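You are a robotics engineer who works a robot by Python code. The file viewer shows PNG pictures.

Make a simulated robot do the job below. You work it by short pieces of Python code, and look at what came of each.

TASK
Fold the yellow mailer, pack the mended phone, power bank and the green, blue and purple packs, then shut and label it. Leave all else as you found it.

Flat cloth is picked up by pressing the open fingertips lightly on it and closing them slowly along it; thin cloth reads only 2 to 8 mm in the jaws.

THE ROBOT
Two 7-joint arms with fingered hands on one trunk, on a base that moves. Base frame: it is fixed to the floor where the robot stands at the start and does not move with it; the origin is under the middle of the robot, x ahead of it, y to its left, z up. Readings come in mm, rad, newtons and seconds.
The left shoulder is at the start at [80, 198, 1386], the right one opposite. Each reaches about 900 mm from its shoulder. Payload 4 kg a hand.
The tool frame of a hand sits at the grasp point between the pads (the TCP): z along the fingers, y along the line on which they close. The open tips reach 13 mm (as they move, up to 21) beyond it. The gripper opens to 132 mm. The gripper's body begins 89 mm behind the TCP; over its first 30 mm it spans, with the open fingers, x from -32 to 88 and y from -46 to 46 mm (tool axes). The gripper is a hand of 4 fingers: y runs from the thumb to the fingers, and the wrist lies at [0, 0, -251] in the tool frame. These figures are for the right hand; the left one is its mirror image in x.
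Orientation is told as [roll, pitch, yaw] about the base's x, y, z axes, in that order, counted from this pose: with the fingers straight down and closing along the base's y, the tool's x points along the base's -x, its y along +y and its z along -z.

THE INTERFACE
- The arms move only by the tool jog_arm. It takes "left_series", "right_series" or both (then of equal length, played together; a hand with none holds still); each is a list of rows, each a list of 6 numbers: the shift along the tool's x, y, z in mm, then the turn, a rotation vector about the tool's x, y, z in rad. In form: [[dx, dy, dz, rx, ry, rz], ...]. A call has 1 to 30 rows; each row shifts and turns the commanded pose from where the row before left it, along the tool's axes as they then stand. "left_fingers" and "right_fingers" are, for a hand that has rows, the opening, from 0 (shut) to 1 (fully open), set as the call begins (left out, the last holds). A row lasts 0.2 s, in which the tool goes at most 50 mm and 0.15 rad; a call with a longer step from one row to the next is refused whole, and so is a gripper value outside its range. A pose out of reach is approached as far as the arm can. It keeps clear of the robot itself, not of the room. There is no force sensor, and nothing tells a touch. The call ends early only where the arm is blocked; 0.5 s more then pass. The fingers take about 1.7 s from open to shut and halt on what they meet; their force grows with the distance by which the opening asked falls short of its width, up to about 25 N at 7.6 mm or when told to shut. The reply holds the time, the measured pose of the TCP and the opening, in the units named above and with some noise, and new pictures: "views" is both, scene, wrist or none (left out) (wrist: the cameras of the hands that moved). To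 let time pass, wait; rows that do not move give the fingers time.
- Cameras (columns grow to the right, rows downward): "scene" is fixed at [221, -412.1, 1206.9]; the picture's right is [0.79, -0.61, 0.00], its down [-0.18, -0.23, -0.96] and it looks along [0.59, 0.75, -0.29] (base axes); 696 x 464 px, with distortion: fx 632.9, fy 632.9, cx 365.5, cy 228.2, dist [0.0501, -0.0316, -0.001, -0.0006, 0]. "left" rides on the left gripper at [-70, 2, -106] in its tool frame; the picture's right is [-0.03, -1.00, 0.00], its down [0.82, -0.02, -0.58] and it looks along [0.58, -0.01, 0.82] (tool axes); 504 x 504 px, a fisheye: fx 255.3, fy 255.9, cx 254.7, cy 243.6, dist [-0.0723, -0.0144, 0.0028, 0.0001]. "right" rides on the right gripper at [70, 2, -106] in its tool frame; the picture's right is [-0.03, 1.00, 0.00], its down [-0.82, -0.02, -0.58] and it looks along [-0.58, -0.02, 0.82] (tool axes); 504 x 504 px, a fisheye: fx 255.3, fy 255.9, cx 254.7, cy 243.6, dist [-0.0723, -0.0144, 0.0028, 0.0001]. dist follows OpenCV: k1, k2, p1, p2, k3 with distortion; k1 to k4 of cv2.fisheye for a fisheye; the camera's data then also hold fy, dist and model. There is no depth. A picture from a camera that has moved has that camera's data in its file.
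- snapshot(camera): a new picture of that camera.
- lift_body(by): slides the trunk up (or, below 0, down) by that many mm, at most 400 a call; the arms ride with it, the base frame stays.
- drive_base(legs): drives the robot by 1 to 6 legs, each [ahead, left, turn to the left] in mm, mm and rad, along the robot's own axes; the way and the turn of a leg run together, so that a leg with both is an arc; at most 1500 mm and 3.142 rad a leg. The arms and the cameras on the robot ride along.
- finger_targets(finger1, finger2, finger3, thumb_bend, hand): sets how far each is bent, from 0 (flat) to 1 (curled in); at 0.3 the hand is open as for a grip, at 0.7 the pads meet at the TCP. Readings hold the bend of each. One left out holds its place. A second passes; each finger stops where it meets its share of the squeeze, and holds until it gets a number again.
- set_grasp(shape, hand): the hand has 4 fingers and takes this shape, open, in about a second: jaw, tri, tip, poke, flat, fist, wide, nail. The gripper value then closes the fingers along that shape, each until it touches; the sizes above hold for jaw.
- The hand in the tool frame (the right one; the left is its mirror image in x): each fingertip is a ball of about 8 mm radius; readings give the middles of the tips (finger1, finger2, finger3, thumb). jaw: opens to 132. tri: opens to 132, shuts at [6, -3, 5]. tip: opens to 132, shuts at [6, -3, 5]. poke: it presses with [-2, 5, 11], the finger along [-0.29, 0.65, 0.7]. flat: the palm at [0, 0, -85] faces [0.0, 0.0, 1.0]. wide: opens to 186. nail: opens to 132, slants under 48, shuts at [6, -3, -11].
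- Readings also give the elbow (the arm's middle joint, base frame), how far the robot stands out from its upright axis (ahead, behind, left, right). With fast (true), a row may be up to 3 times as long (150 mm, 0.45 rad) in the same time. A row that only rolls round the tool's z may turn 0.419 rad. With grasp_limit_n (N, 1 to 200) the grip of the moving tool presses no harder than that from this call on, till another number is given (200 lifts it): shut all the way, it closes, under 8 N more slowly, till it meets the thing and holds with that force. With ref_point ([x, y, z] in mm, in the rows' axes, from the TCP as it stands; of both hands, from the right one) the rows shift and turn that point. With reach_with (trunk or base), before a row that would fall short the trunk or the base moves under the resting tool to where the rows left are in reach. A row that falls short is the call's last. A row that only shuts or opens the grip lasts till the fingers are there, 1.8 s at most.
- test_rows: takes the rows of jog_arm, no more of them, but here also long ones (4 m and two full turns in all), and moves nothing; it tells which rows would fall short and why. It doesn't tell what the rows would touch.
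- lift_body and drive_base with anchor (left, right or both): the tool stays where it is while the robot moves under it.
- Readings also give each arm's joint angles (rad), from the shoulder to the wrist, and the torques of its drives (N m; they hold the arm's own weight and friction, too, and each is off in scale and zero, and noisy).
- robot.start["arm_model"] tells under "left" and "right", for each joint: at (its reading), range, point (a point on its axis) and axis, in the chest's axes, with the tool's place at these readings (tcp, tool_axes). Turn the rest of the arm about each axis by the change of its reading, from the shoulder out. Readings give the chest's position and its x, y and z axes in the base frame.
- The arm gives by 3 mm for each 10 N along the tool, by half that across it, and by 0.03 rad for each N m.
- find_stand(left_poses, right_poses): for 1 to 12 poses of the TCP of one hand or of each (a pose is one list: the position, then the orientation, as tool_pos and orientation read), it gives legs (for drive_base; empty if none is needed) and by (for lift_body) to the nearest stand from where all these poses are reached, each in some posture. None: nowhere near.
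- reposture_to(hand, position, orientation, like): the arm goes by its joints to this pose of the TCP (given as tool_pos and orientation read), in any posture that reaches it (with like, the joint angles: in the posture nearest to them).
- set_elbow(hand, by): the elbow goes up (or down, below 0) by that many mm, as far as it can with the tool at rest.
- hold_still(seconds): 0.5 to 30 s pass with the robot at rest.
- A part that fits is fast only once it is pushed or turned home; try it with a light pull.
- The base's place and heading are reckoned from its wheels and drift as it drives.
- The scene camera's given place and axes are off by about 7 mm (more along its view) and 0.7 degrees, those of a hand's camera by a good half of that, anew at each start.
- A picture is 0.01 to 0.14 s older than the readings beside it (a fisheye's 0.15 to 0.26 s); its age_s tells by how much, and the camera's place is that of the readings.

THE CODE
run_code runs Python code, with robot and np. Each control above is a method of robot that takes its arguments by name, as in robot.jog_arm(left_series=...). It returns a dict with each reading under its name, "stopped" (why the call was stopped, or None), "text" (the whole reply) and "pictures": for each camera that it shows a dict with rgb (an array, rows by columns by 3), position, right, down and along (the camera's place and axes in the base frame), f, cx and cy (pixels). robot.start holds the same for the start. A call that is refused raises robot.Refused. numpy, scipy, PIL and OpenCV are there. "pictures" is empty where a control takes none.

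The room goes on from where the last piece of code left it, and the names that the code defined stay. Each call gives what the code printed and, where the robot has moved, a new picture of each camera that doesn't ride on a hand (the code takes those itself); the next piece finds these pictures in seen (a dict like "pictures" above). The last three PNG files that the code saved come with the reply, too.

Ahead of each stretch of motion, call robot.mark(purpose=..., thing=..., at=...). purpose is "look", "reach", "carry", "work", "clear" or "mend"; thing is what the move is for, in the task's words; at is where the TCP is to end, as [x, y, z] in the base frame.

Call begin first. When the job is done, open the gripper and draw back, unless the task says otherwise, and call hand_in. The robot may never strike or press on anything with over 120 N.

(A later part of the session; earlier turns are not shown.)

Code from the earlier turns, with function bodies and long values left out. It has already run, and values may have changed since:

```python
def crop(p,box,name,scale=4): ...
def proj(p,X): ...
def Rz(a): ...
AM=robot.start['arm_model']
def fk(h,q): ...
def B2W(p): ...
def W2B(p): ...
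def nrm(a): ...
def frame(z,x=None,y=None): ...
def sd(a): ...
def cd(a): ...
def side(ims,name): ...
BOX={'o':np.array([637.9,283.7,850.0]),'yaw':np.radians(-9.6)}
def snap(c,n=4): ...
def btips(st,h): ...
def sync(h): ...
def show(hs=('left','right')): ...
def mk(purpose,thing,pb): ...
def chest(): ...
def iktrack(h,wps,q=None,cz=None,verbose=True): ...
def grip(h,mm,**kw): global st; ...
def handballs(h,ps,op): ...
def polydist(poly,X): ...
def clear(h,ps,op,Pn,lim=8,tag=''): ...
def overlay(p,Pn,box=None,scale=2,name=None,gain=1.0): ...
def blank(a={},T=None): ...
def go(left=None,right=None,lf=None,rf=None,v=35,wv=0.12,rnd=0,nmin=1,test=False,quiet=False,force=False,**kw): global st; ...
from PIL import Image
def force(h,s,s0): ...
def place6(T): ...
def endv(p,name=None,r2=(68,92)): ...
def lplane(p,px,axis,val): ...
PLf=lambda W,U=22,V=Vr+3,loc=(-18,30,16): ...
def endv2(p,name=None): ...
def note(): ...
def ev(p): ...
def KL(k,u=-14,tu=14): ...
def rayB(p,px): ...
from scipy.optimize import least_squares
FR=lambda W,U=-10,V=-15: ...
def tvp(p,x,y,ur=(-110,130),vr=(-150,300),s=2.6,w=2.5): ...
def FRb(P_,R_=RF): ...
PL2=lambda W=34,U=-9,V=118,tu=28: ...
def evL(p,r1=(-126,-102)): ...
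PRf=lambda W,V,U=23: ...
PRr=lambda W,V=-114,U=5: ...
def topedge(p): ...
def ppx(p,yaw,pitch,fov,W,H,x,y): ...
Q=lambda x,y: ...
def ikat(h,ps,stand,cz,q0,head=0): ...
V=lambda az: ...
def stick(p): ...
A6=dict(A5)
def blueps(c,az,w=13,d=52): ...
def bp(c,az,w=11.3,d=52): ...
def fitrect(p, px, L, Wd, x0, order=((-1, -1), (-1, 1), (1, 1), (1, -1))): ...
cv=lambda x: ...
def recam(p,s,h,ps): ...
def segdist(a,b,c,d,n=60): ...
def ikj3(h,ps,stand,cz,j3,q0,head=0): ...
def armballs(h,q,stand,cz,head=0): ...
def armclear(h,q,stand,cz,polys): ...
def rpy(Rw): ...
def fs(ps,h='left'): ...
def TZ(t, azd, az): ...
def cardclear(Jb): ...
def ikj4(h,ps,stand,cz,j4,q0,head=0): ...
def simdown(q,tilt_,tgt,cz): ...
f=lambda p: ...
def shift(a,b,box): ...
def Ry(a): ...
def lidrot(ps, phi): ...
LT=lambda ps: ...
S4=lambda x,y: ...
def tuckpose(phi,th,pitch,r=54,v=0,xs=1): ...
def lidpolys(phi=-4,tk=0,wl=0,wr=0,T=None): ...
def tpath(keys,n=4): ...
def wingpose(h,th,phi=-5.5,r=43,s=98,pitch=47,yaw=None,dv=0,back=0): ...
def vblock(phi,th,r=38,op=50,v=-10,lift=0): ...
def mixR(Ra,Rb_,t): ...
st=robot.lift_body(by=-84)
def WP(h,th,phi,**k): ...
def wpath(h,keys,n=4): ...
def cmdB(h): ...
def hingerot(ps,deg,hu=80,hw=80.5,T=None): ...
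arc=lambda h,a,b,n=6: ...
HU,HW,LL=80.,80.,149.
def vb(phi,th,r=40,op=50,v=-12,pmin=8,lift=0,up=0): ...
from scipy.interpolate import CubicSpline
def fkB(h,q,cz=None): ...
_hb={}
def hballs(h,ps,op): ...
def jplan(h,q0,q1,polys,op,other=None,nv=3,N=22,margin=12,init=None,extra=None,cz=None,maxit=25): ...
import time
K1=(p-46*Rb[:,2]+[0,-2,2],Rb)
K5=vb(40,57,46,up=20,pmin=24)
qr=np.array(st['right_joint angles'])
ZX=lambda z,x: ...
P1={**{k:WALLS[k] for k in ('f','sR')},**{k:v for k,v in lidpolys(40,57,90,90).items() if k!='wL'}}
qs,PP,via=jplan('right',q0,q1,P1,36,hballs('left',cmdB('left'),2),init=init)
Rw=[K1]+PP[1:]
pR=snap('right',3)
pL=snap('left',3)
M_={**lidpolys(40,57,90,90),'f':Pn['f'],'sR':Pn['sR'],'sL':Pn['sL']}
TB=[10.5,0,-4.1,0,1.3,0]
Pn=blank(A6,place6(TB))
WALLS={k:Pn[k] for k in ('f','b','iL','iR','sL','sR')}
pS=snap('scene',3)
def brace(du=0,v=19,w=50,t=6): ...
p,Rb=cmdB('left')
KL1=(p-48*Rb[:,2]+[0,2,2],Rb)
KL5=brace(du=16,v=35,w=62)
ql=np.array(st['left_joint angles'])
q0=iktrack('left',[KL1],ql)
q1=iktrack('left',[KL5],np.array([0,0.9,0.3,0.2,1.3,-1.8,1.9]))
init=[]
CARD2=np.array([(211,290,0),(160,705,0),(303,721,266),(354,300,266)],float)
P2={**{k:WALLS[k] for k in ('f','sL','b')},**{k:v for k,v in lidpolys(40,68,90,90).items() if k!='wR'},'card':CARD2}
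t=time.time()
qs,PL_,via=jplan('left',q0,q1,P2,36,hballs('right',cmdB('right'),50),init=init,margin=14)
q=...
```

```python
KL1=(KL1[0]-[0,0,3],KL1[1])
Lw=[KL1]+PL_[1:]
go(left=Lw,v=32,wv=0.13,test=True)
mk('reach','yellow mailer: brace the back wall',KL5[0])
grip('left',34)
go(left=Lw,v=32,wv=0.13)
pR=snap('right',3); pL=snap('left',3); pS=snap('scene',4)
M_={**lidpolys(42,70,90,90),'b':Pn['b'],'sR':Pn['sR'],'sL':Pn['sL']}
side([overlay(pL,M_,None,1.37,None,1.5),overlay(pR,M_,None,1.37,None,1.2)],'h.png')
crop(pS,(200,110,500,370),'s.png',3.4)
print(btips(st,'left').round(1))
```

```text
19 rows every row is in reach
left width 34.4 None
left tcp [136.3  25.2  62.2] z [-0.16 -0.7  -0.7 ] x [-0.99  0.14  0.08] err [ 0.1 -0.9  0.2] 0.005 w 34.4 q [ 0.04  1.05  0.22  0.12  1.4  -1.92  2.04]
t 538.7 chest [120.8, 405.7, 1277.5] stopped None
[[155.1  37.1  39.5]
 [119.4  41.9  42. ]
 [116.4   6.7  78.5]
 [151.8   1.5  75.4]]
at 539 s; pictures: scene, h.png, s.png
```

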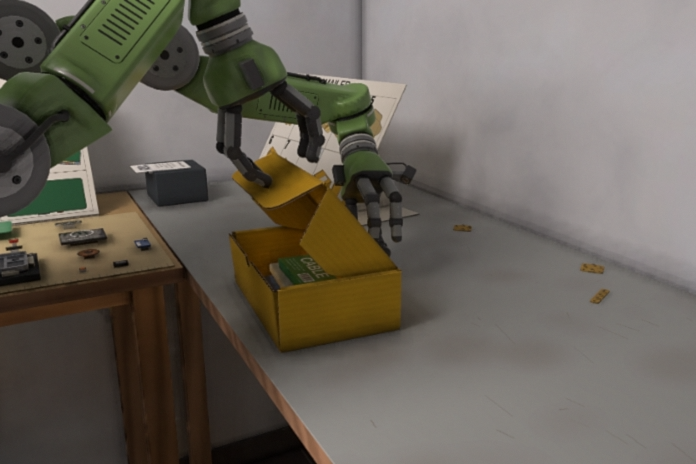

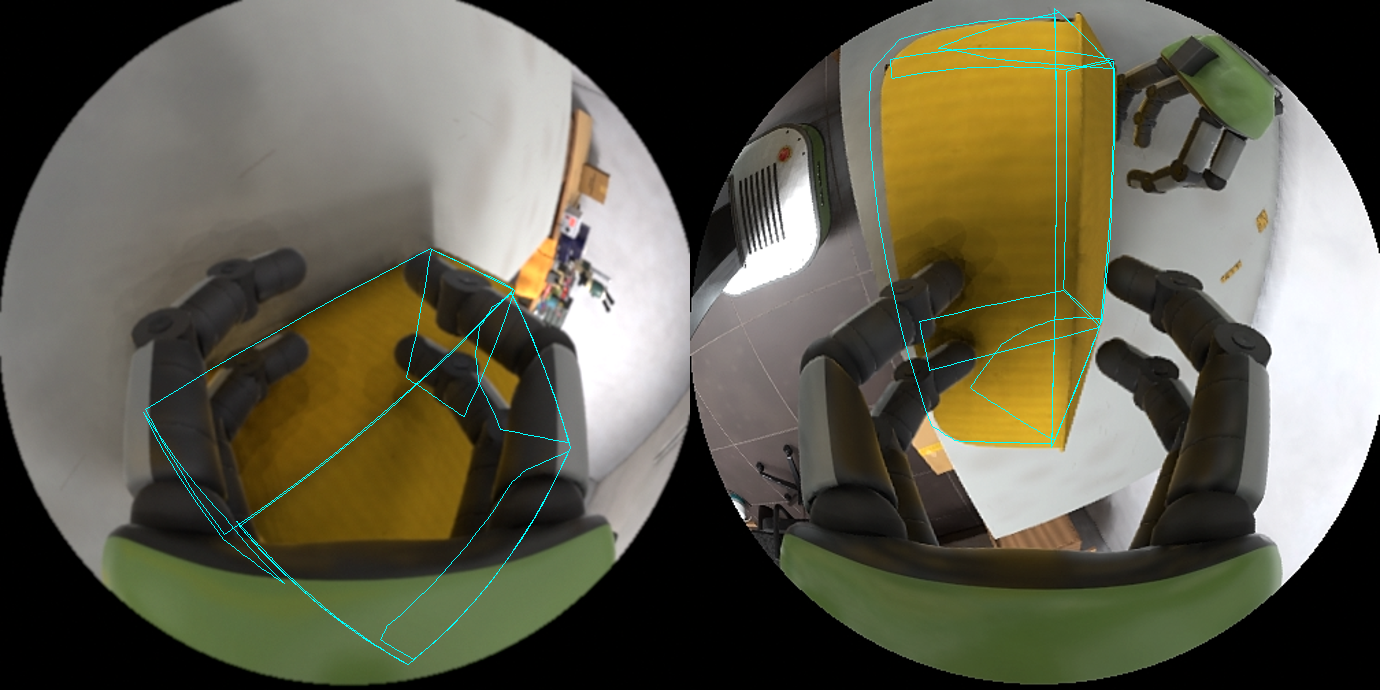

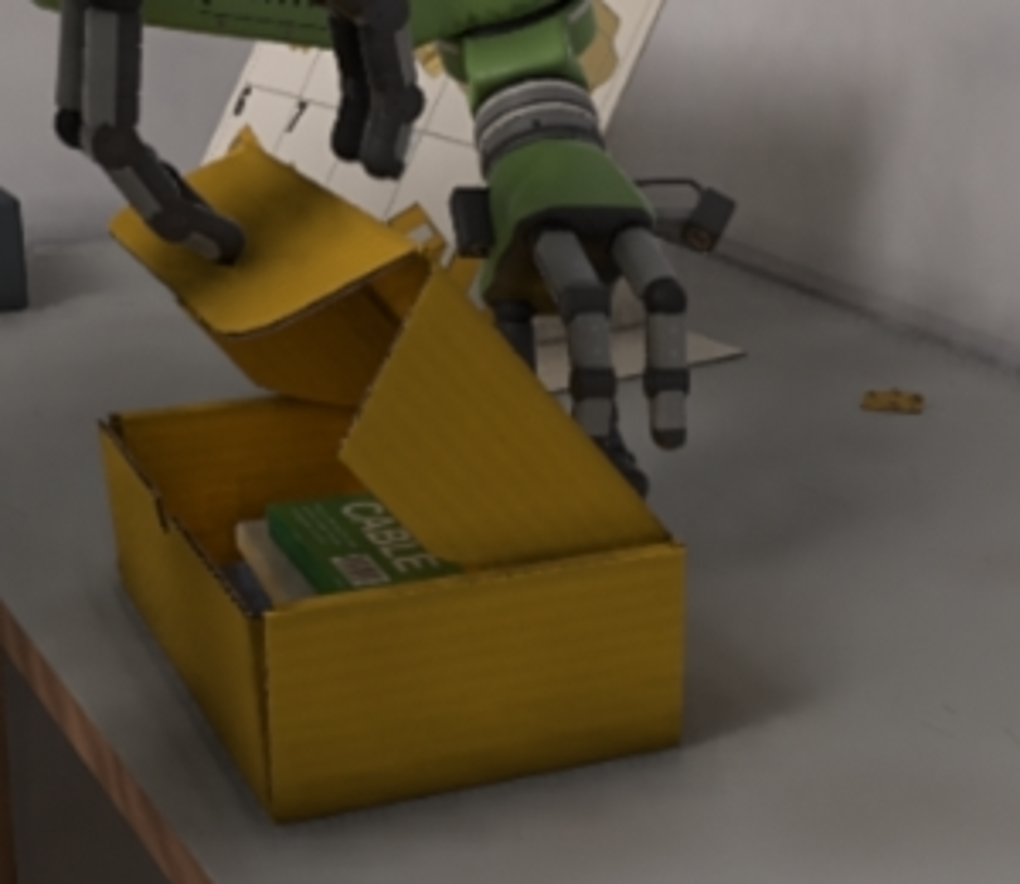

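```python
import inspect
pS=snap('scene',6); pL=snap('left',4); pR=snap('right',4)
show()
LP=lidpolys(39.5,72,90,90)
c=proj(pS,np.array([B2W([10,0,100])]))[0]; print(c)
bx=(int(c[0])-170,max(0,int(c[1])-170),int(c[0])+170,min(464,int(c[1])+110))
a=overlay(pS,{},bx,2); b=overlay(pS,LP,bx,2); side([a,b],'s.png')
side([overlay(pL,{},None,1.35),overlay(pR,{},None,1.35)],'h.png')
```

```text
left tcp [136.3  25.2  62.2] z [-0.16 -0.7  -0.7 ] x [-0.99  0.14  0.08] err [ 0.1 -0.9  0.2] 0.005 w 34.4 q [ 0.04  1.05  0.22  0.12  1.4  -1.92  2.04]
right tcp [-23.2 -11.8 204.3] z [ 0.38 -0.03 -0.92] x [ 0.07  1.   -0.  ] err [ 0.7 -2.3 -0.6] 0.008 w 50.5 q [-0.52 -0.2   1.51  1.01  0.85 -2.59  1.45]
t 538.7 chest [120.8, 405.7, 1277.5] stopped None
[305.   233.88]
at 539 s; pictures: s.png, h.png
```

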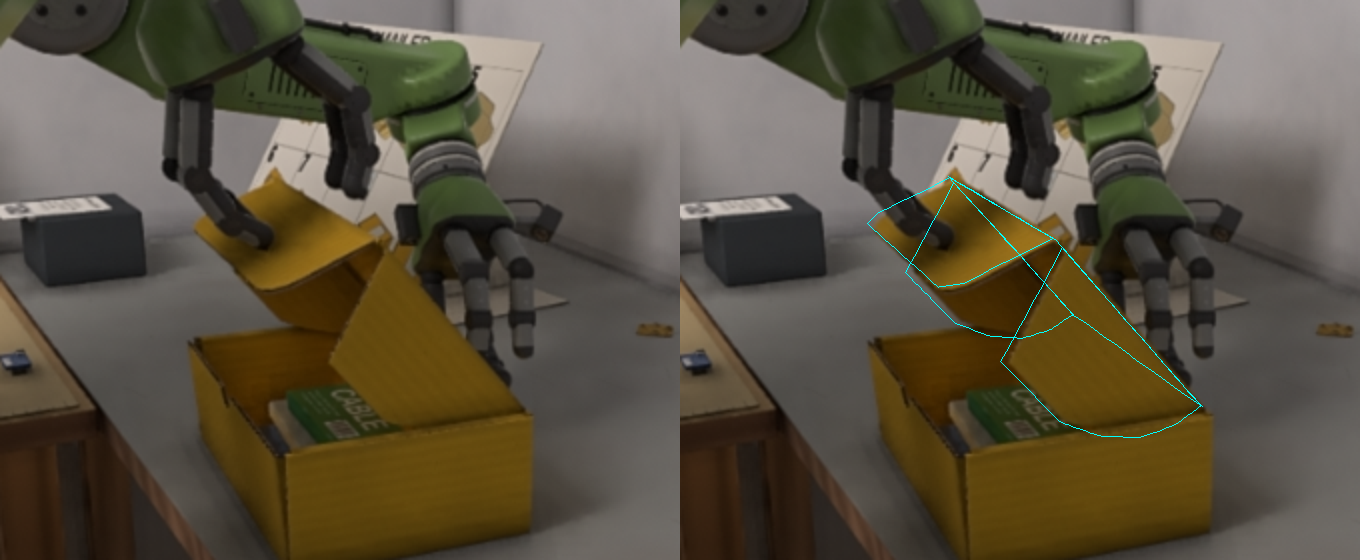

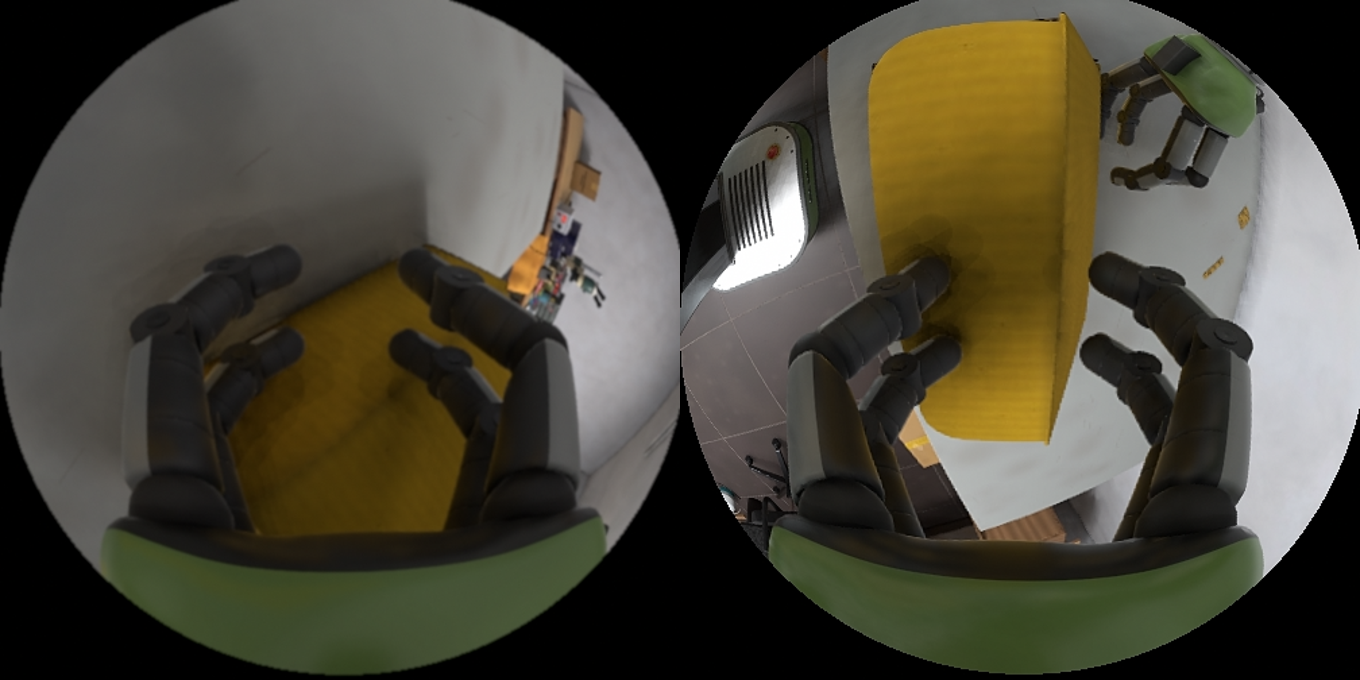

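```python
pS=snap('scene',12)
bx=(220,200,360,290)
a=overlay(pS,{},bx,9,gain=2.0); a.save('s.png')
for ph,th,r in [(40,69,46),(45,82,44),(52,100,41),(58,114,39),(65,115,38),(72,115,37)]:
    p,R_=vb(ph,th,r,pmin=8 if ph>40 else 22); print(ph,th,p.round(1),R_[:,2].round(2))
print(brace())
```

```text
40 69 [-23.8  -9.6 204.9] [ 0.37 -0.03 -0.93]
45 82 [-24.3  -9.5 175.8] [ 0.14 -0.01 -0.99]
52 100 [-24.   -9.6 152.1] [ 0.22 -0.02 -0.97]
58 114 [-20.7  -9.8 135.2] [ 0.26 -0.02 -0.96]
65 115 [-25.5  -9.4 121.5] [ 0.36 -0.03 -0.93]
72 115 [-29.4  -9.2 107.6] [ 0.45 -0.03 -0.89]
(array([119.08,  11.27,  50.  ]), array([[-0.99,  0.05, -0.15],
       [ 0.14,  0.71, -0.69],
       [ 0.07, -0.71, -0.7 ]]))
at 539 s; pictures: s.png
```

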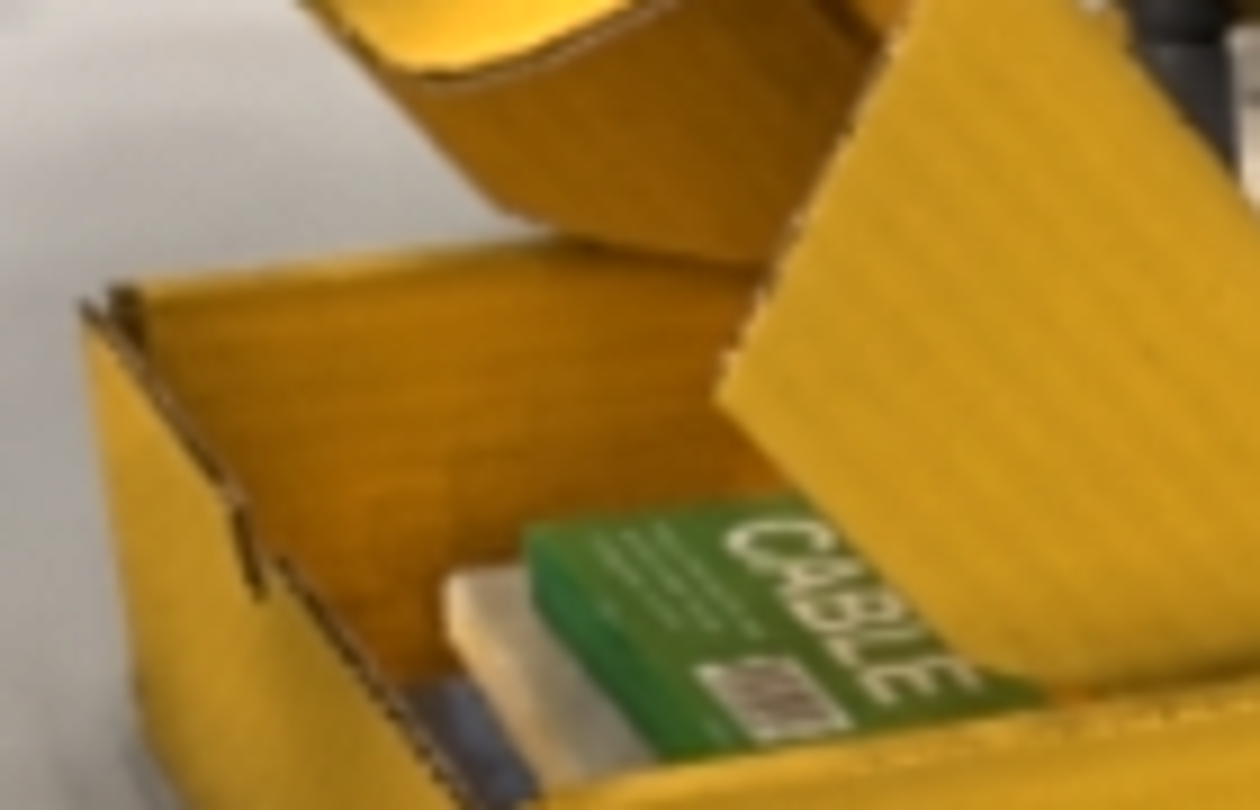

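```python
mk('reach','yellow mailer (brace its back wall)',brace()[0])
go(left=[brace()],v=20)
s_free=st
mk('work','yellow mailer lid (fold the tuck in, bring the lid down)',vb(52,100,41)[0])
go(right=[vb(45,82,44,pmin=16),vb(52,100,41,pmin=13)],v=14,tol=45)
print(force('right',st,s_free),force('left',st,s_free))
def look(phi,th,n=6):
    global pS,pL,pR
    pS=snap('scene',n); pL=snap('left',3); pR=snap('right',3)
    LP=lidpolys(phi,th,90,90); bx=(170,130,400,360)
    side([overlay(pS,{},bx,3,gain=1.4),overlay(pS,LP,bx,3,gain=1.4)],'s.png')
    side([overlay(pL,{},None,1.35,gain=1.3),overlay(pR,{},None,1.35)],'h.png')
look(52,98)
```

```text
left tcp [119.7  11.8  50.3] z [-0.15 -0.7  -0.7 ] x [-0.99  0.14  0.08] err [0.6 0.6 0.3] 0.007 w 34.5 q [ 0.02  0.81  0.39  0.29  1.44 -2.    2.18]
t 539.6 chest [121.7, 405.6, 1277.1] stopped None
right tcp [-23.3  -9.7 151.8] z [ 0.23 -0.01 -0.97] x [0.07 1.   0.  ] err [ 0.7 -0.2 -0.3] 0.008 w 49.1 q [-0.48 -0.16  1.45  0.87  0.9  -2.54  1.43]
t 541.1 chest [120.0, 405.8, 1284.0] stopped None
(array([ 2.9,  0.1, -1.8]), 3.4) (array([-0.9,  0.3,  0.6]), 1.1)
at 541 s; pictures: scene, s.png, h.png
```

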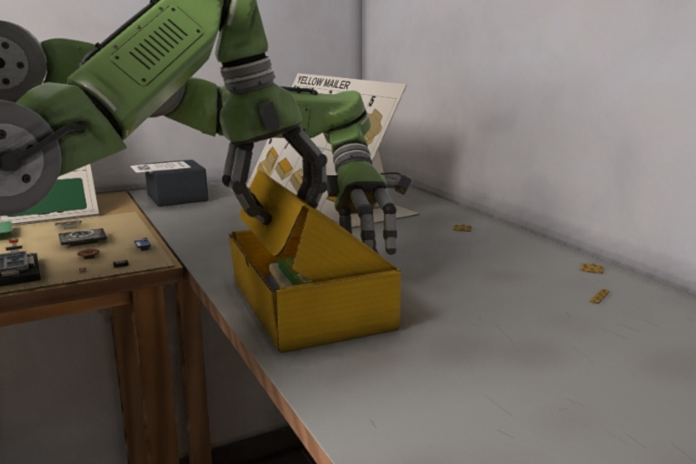

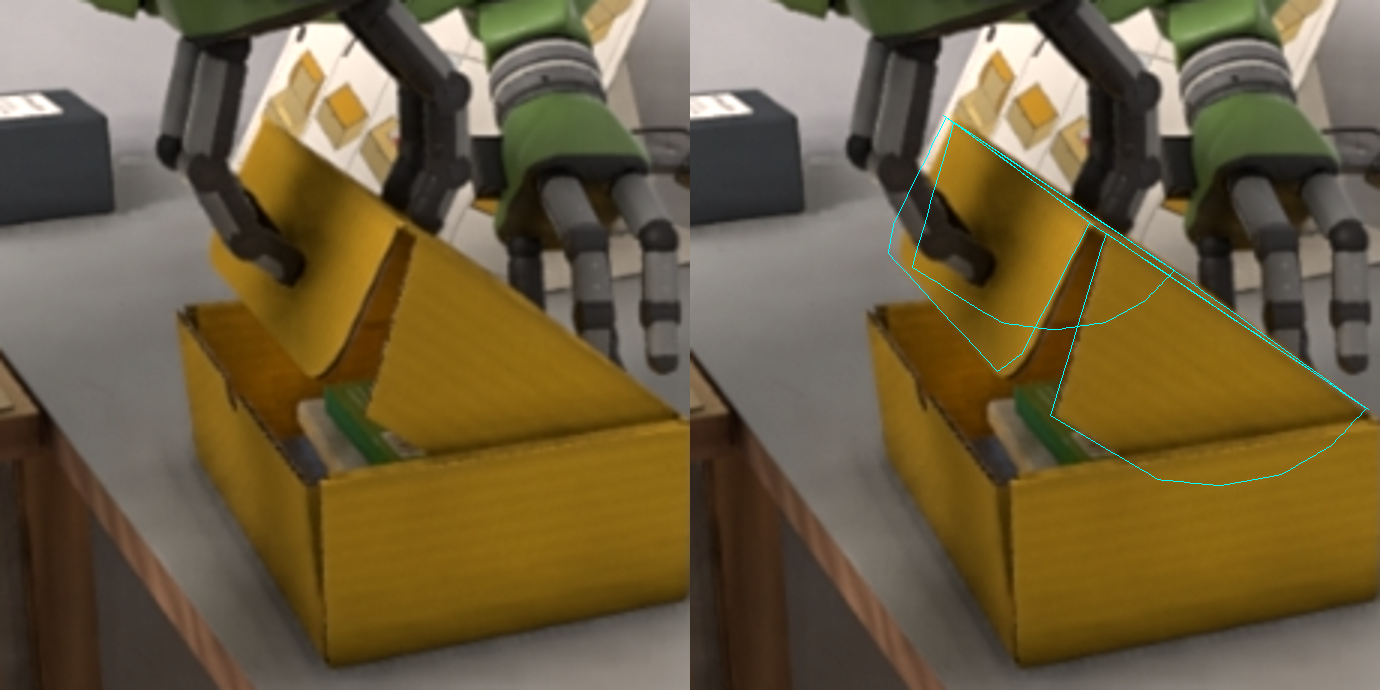

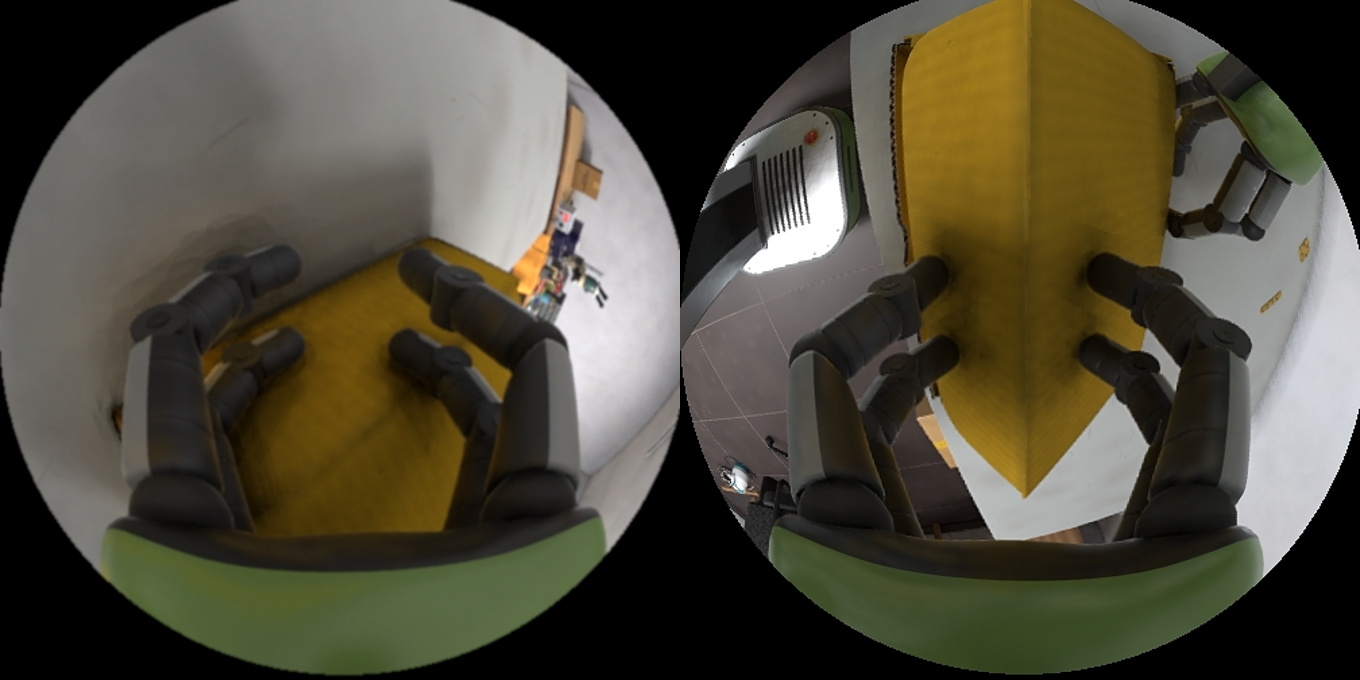

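```python
mk('work','yellow mailer lid (tuck inside the front wall)',vb(67,108,37)[0])
go(right=[vb(58,107,39),vb(63,108,38),vb(67,108,37)],v=12,tol=45)
print(force('right',st,s_free),force('left',st,s_free))
look(67,104)
```

```text
right tcp [-30.1  -9.  118. ] z [ 0.39 -0.02 -0.92] x [0.07 1.   0.  ] err [ 1.2 -0.  -1.5] 0.007 w 51.3 q [-0.53 -0.32  1.27  1.22  0.62 -2.27  1.26]
t 542.4 chest [119.8, 406.6, 1287.5] stopped None
(array([-0.2, -2. , -2.1]), 2.9) (array([-0.7, -0.1,  0.7]), 1.0)
at 542 s; pictures: scene, s.png, h.png
```

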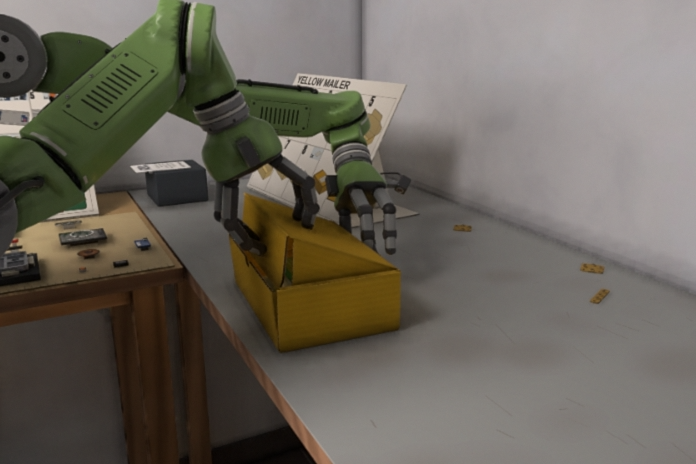

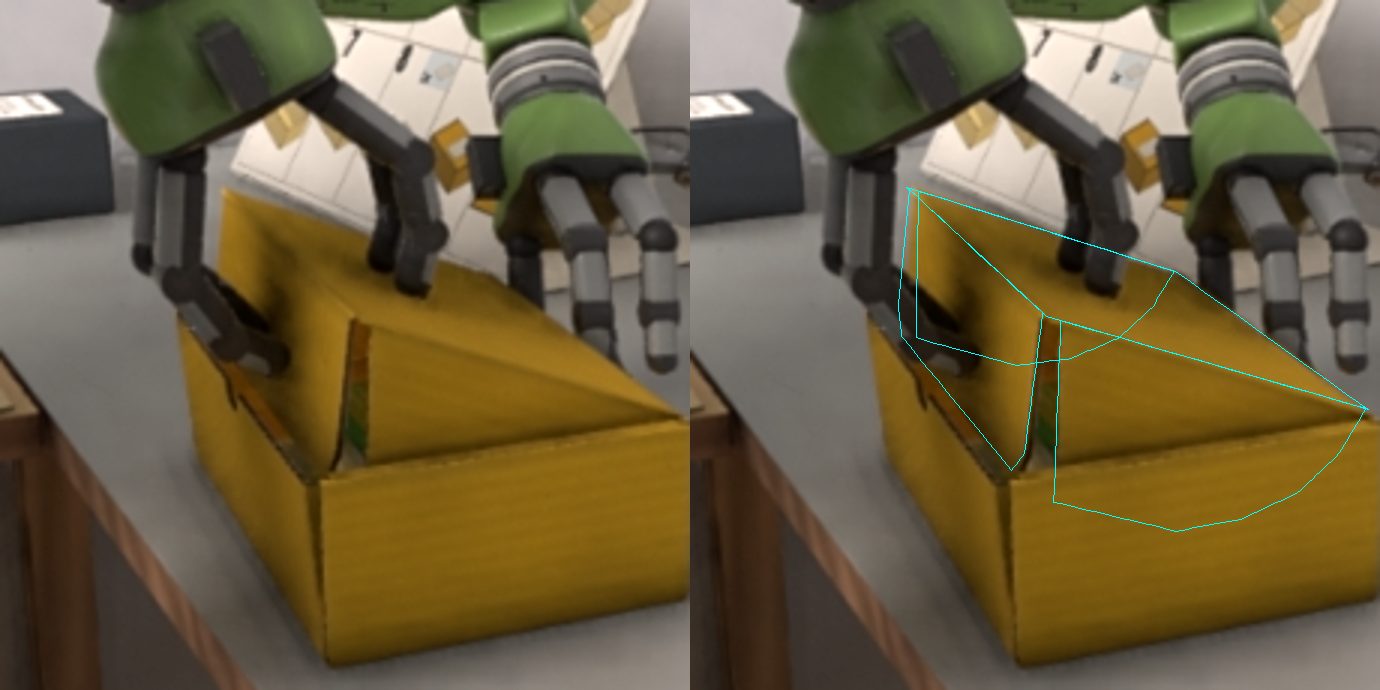

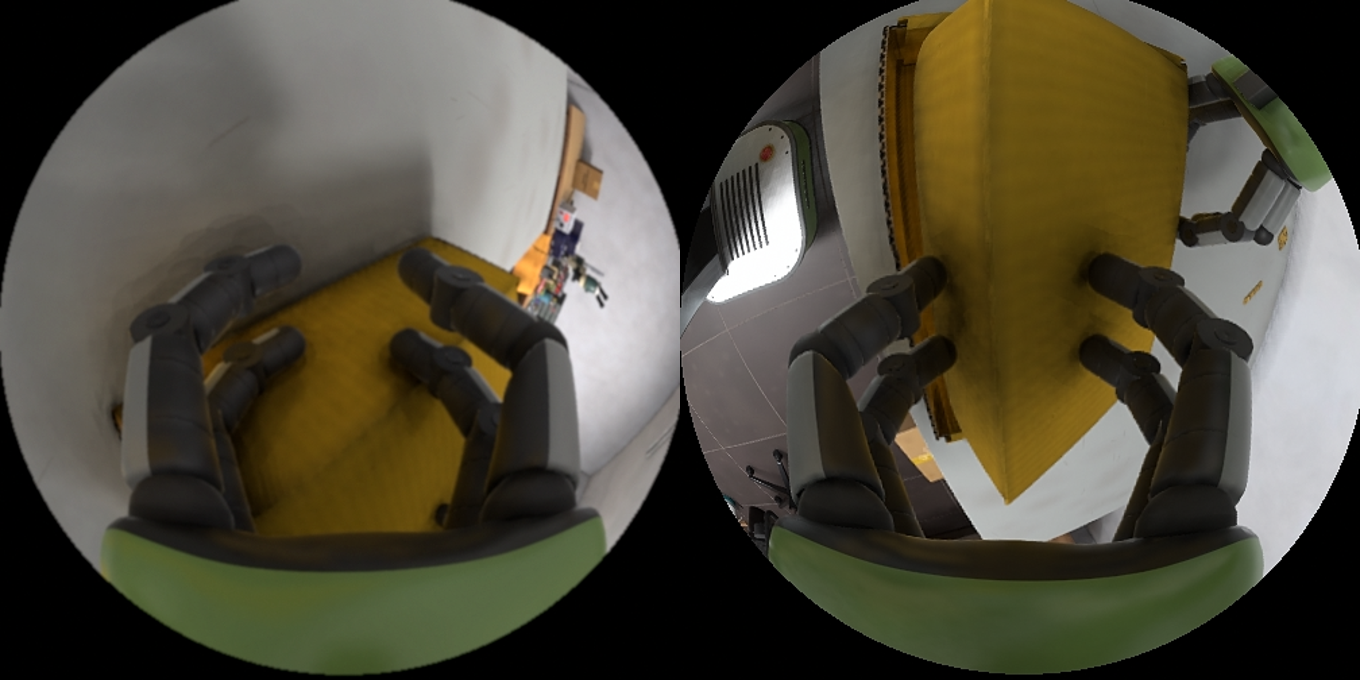

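```python
def lidpress(phi,b,pitch,op=50,v=-12,lift=0):
    d=lambda a:np.array([-sd(a),cd(a)]); C=np.array([HU,HW])+LL*d(phi)
    Bp=C-b*d(phi)+(9.2+lift)*d(phi-90); z=np.array([sd(pitch),-cd(pitch)]); y=np.array([cd(pitch),sd(pitch)])
    m=Bp-(op/2+8)*y-5*z; A=Bp-(op+16)*y
    print(phi,'A',A.round(1),'B',Bp.round(1),'C',C.round(1),'d to wall top',round(np.linalg.norm(A-[-83,78])-8,1))
    return LT((np.array([m[0],v,m[1]]),frame((z[0],0,z[1]),x=(0,1,0))))
p,R_=vblock(71,107,36,50,-12); print(p,R_[:,2],np.degrees(np.arctan2(R_[0,2],-R_[2,2])))
d=lambda a:np.array([-sd(a),cd(a)]); C=np.array([HU,HW])+LL*d(71); Bp=(p+5*R_[:,2]+33*R_[:,1])[[0,2]]; print('b',(C-Bp)@d(71))
pth=[vb(71,107,36),lidpress(75,47,20),lidpress(80,48,11),lidpress(85,50,4),lidpress(89,51,-2)]
print(TB,Pn.keys())
go(right=pth,v=10,wv=0.06,test=True);
Pw={k:Pn[k] for k in Pn}
for ps in pth: clear('right',ps,50,blank(A6,place6(TB)) if False else Pn,lim=6)
```

```text
[-43.72 -12.   111.61] [ 0.43  0.   -0.9 ] 25.56914894759854
b 48.746042854614
75 A [-78.2  92.7] B [-16.1 115.3] C [-63.9 118.6] d to wall top 7.5
80 A [-82.7  94. ] B [-17.9 106.6] C [-66.7 105.9] d to wall top 8.0
85 A [-83.7  93.2] B [-17.8  97.8] C [-68.4  93. ] d to wall top 7.2
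89 A [-83.8  93.2] B [-17.8  90.9] C [-69.   82.6] d to wall top 7.2
[10.5, 0, -4.1, 0, 1.3, 0] dict_keys(['base', 'f', 'b', 'lid', 'tuck', 'efL', 'ebL', 'wL', 'sL', 'iL', 'efR', 'ebR', 'wR', 'sR', 'iR'])
10 rows every row is in reach
 right [-34.  -9. 112.] 
 right [-39.  -8. 109.] 
 right [-41.  -8. 105.] 
 right [-41.  -8. 100.] 
 right [-41.  -8.  97.]
at 542 s; pictures: scene
```

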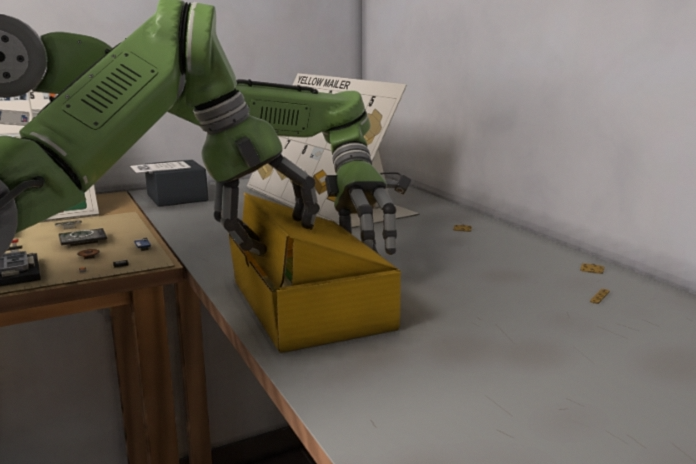

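```python
pth=[vb(71,107,36),lidpress(75,49.5,20),lidpress(80,51,11),lidpress(86,52.5,3)]
mk('work','yellow mailer lid (press shut)',pth[-1][0])
go(right=pth,v=8,wv=0.06,tol=20)
print(force('right',st,s_free),force('left',st,s_free))
look(86,84)
```

```text
75 A [-75.7  92.1] B [-13.7 114.6] C [-63.9 118.6] d to wall top 7.8
80 A [-79.7  93.5] B [-14.9 106.1] C [-66.7 105.9] d to wall top 7.8
86 A [-81.5  92.5] B [-15.6  95.9] C [-68.6  90.4] d to wall top 6.5
right tcp [-35.9  -9.2  98.5] z [ 0.06  0.   -1.  ] x [0.07 1.   0.  ] err [ 3.2 -0.7 -0.7] 0.009 w 46.3 q [-0.45 -0.12  1.39  0.73  0.98 -2.52  1.43]
t 544.7 chest [121.4, 405.0, 1287.8] stopped None
(array([-1.5, -0.1,  0.8]), 1.7) (array([1.3, 1.2, 1. ]), 2.0)
at 545 s; pictures: scene, s.png, h.png
```

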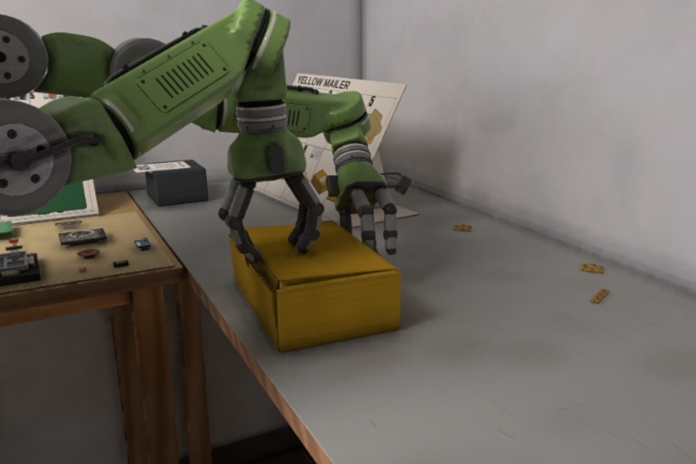

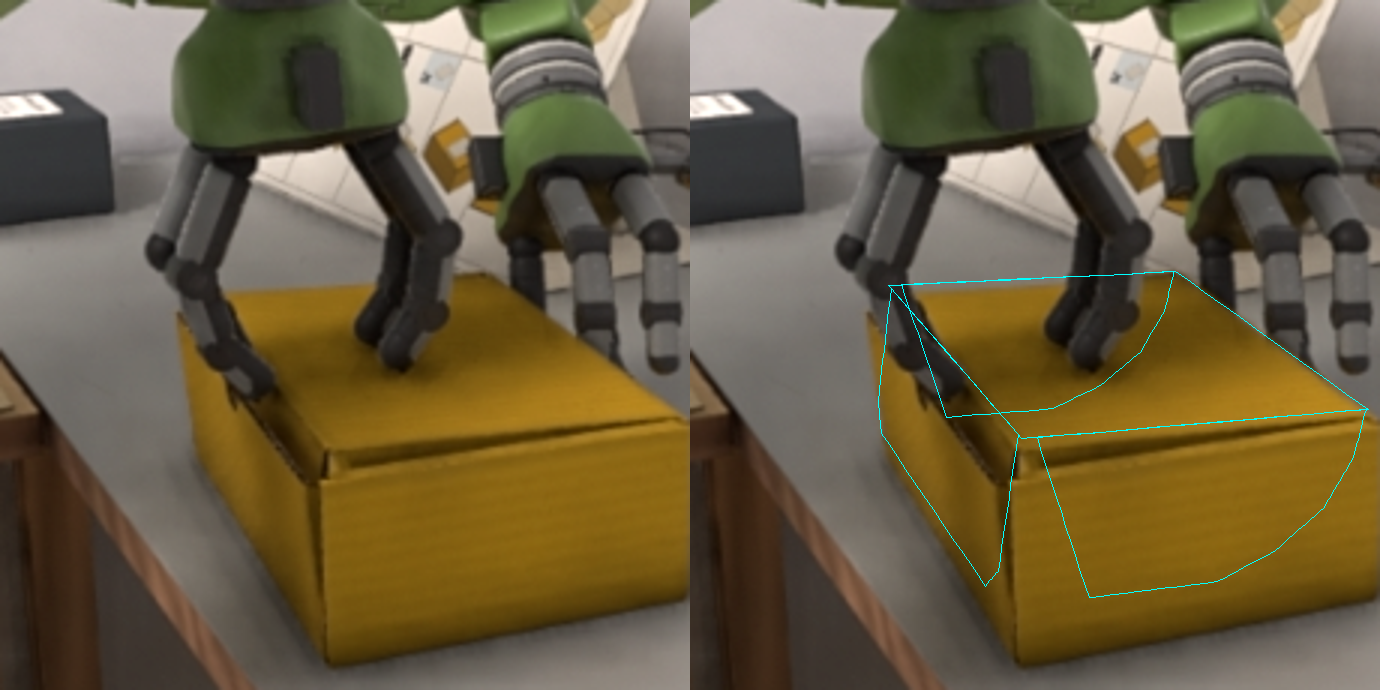

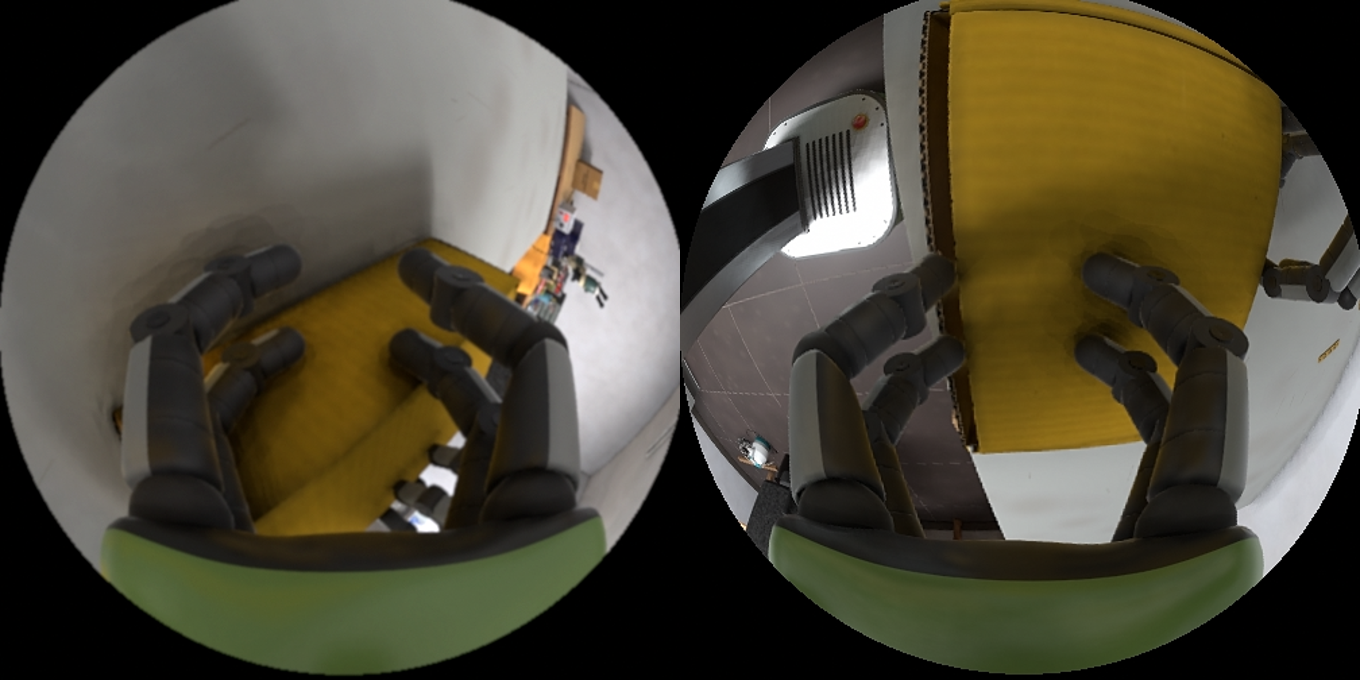

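```python
s0=st
pth=[lidpress(90.5,53,-3)]
mk('work','yellow mailer lid (press shut)',pth[-1][0])
go(right=pth,v=4,wv=0.05,tol=20)
print(force('right',st,s0),force('left',st,s_free))
look(90,84)
```

```text
90.5 A [-82.   91.8] B [-16.1  88.4] C [-69.   78.7] d to wall top 5.9
right tcp [-38.   -9.8  95.1] z [-0.04  0.   -1.  ] x [0.07 1.   0.  ] err [ 1.  -1.3  0. ] 0.01 w 50.2 q [-0.43 -0.01  1.39  0.55  1.07 -2.59  1.47]
t 545.8 chest [121.4, 405.2, 1287.8] stopped None
(array([ 5.1,  1.8, -3. ]), 6.2) (array([1.1, 1. , 0.9]), 1.8)
at 546 s; pictures: scene, s.png, h.png
```

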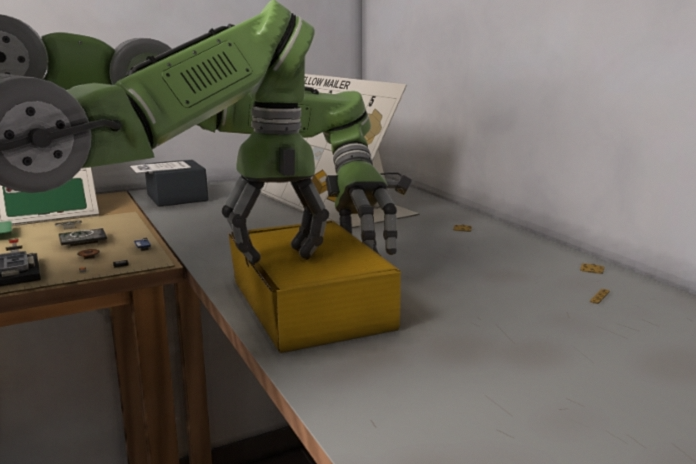

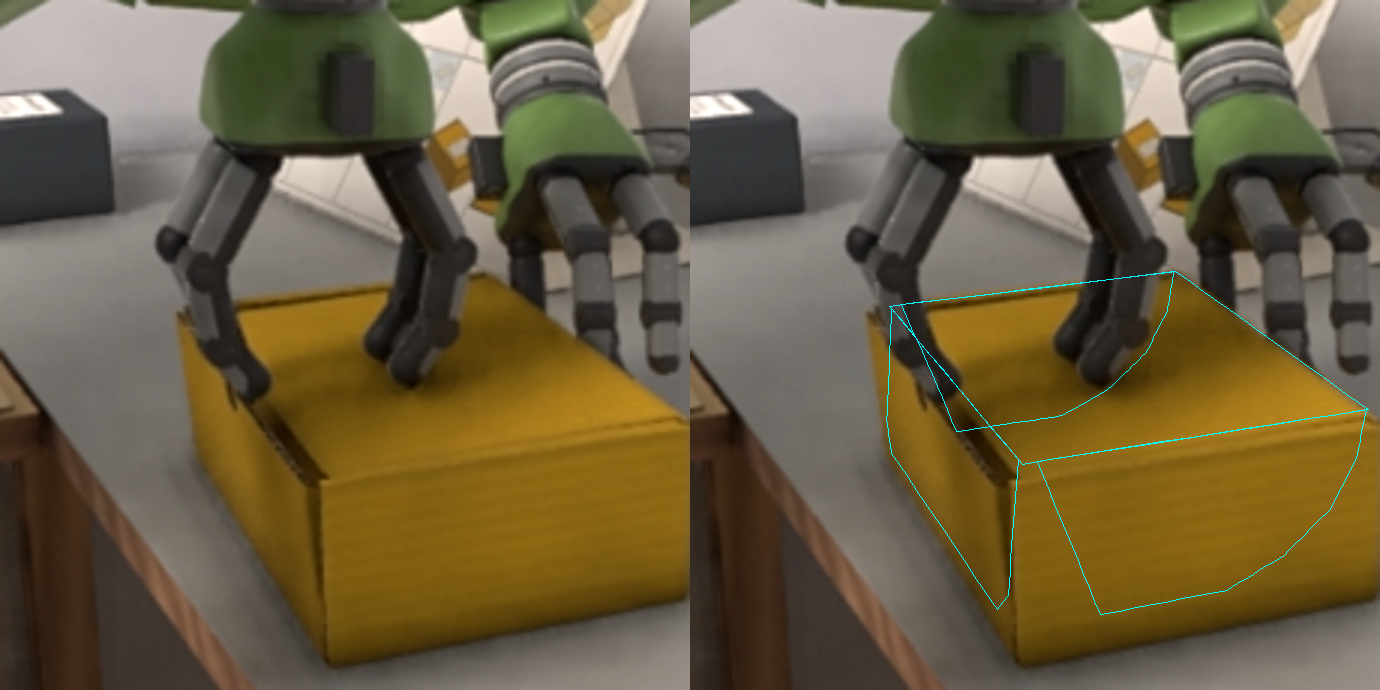

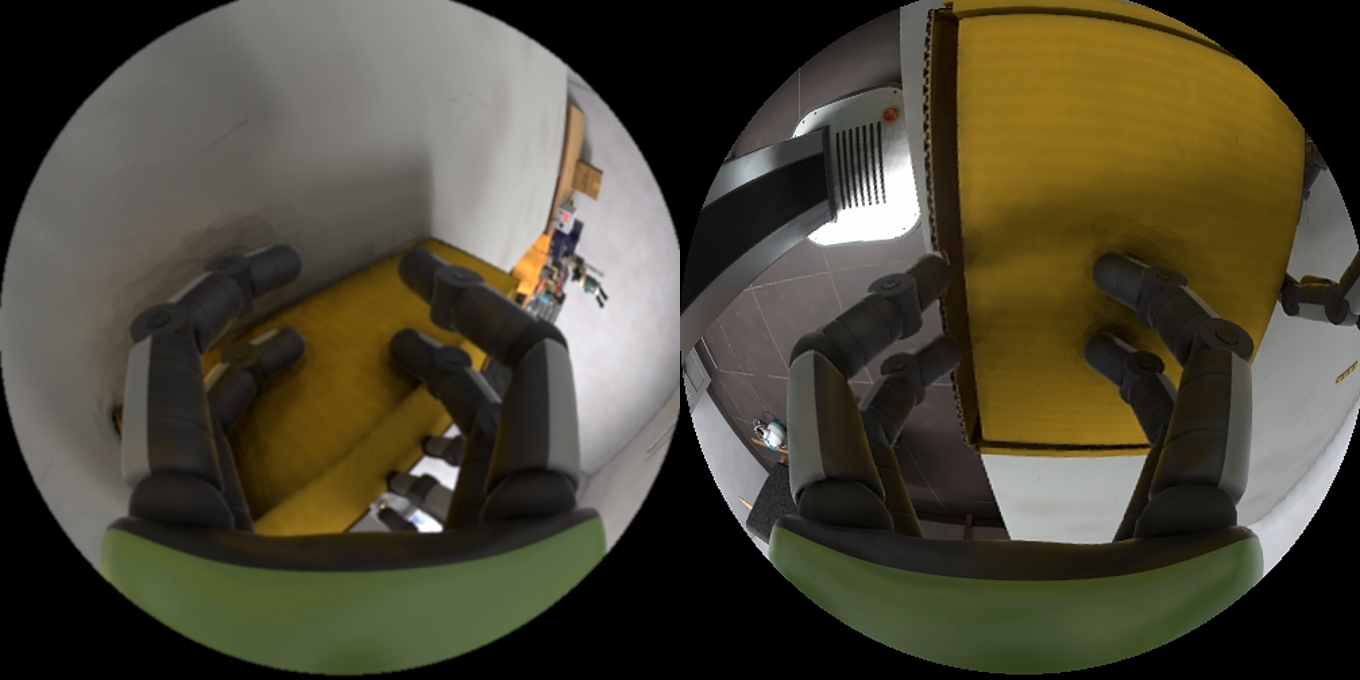

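```python
p,R_=cmdB('right')
mk('clear','yellow mailer lid',p+[-4,-6,40])
go(right=[(p+[0,0,12],R_),(p+[-4,-6,40],R_)],v=12)
look(90,84)
```

```text
right tcp [-41.4 -16.  133. ] z [-0.05  0.01 -1.  ] x [0.07 1.   0.  ] err [ 1.6 -1.5 -2.1] 0.007 w 50.3 q [-0.42 -0.01  1.55  0.43  1.15 -2.68  1.54]
t 547.1 chest [121.4, 405.0, 1287.8] stopped None
at 547 s; pictures: scene, s.png, h.png
```

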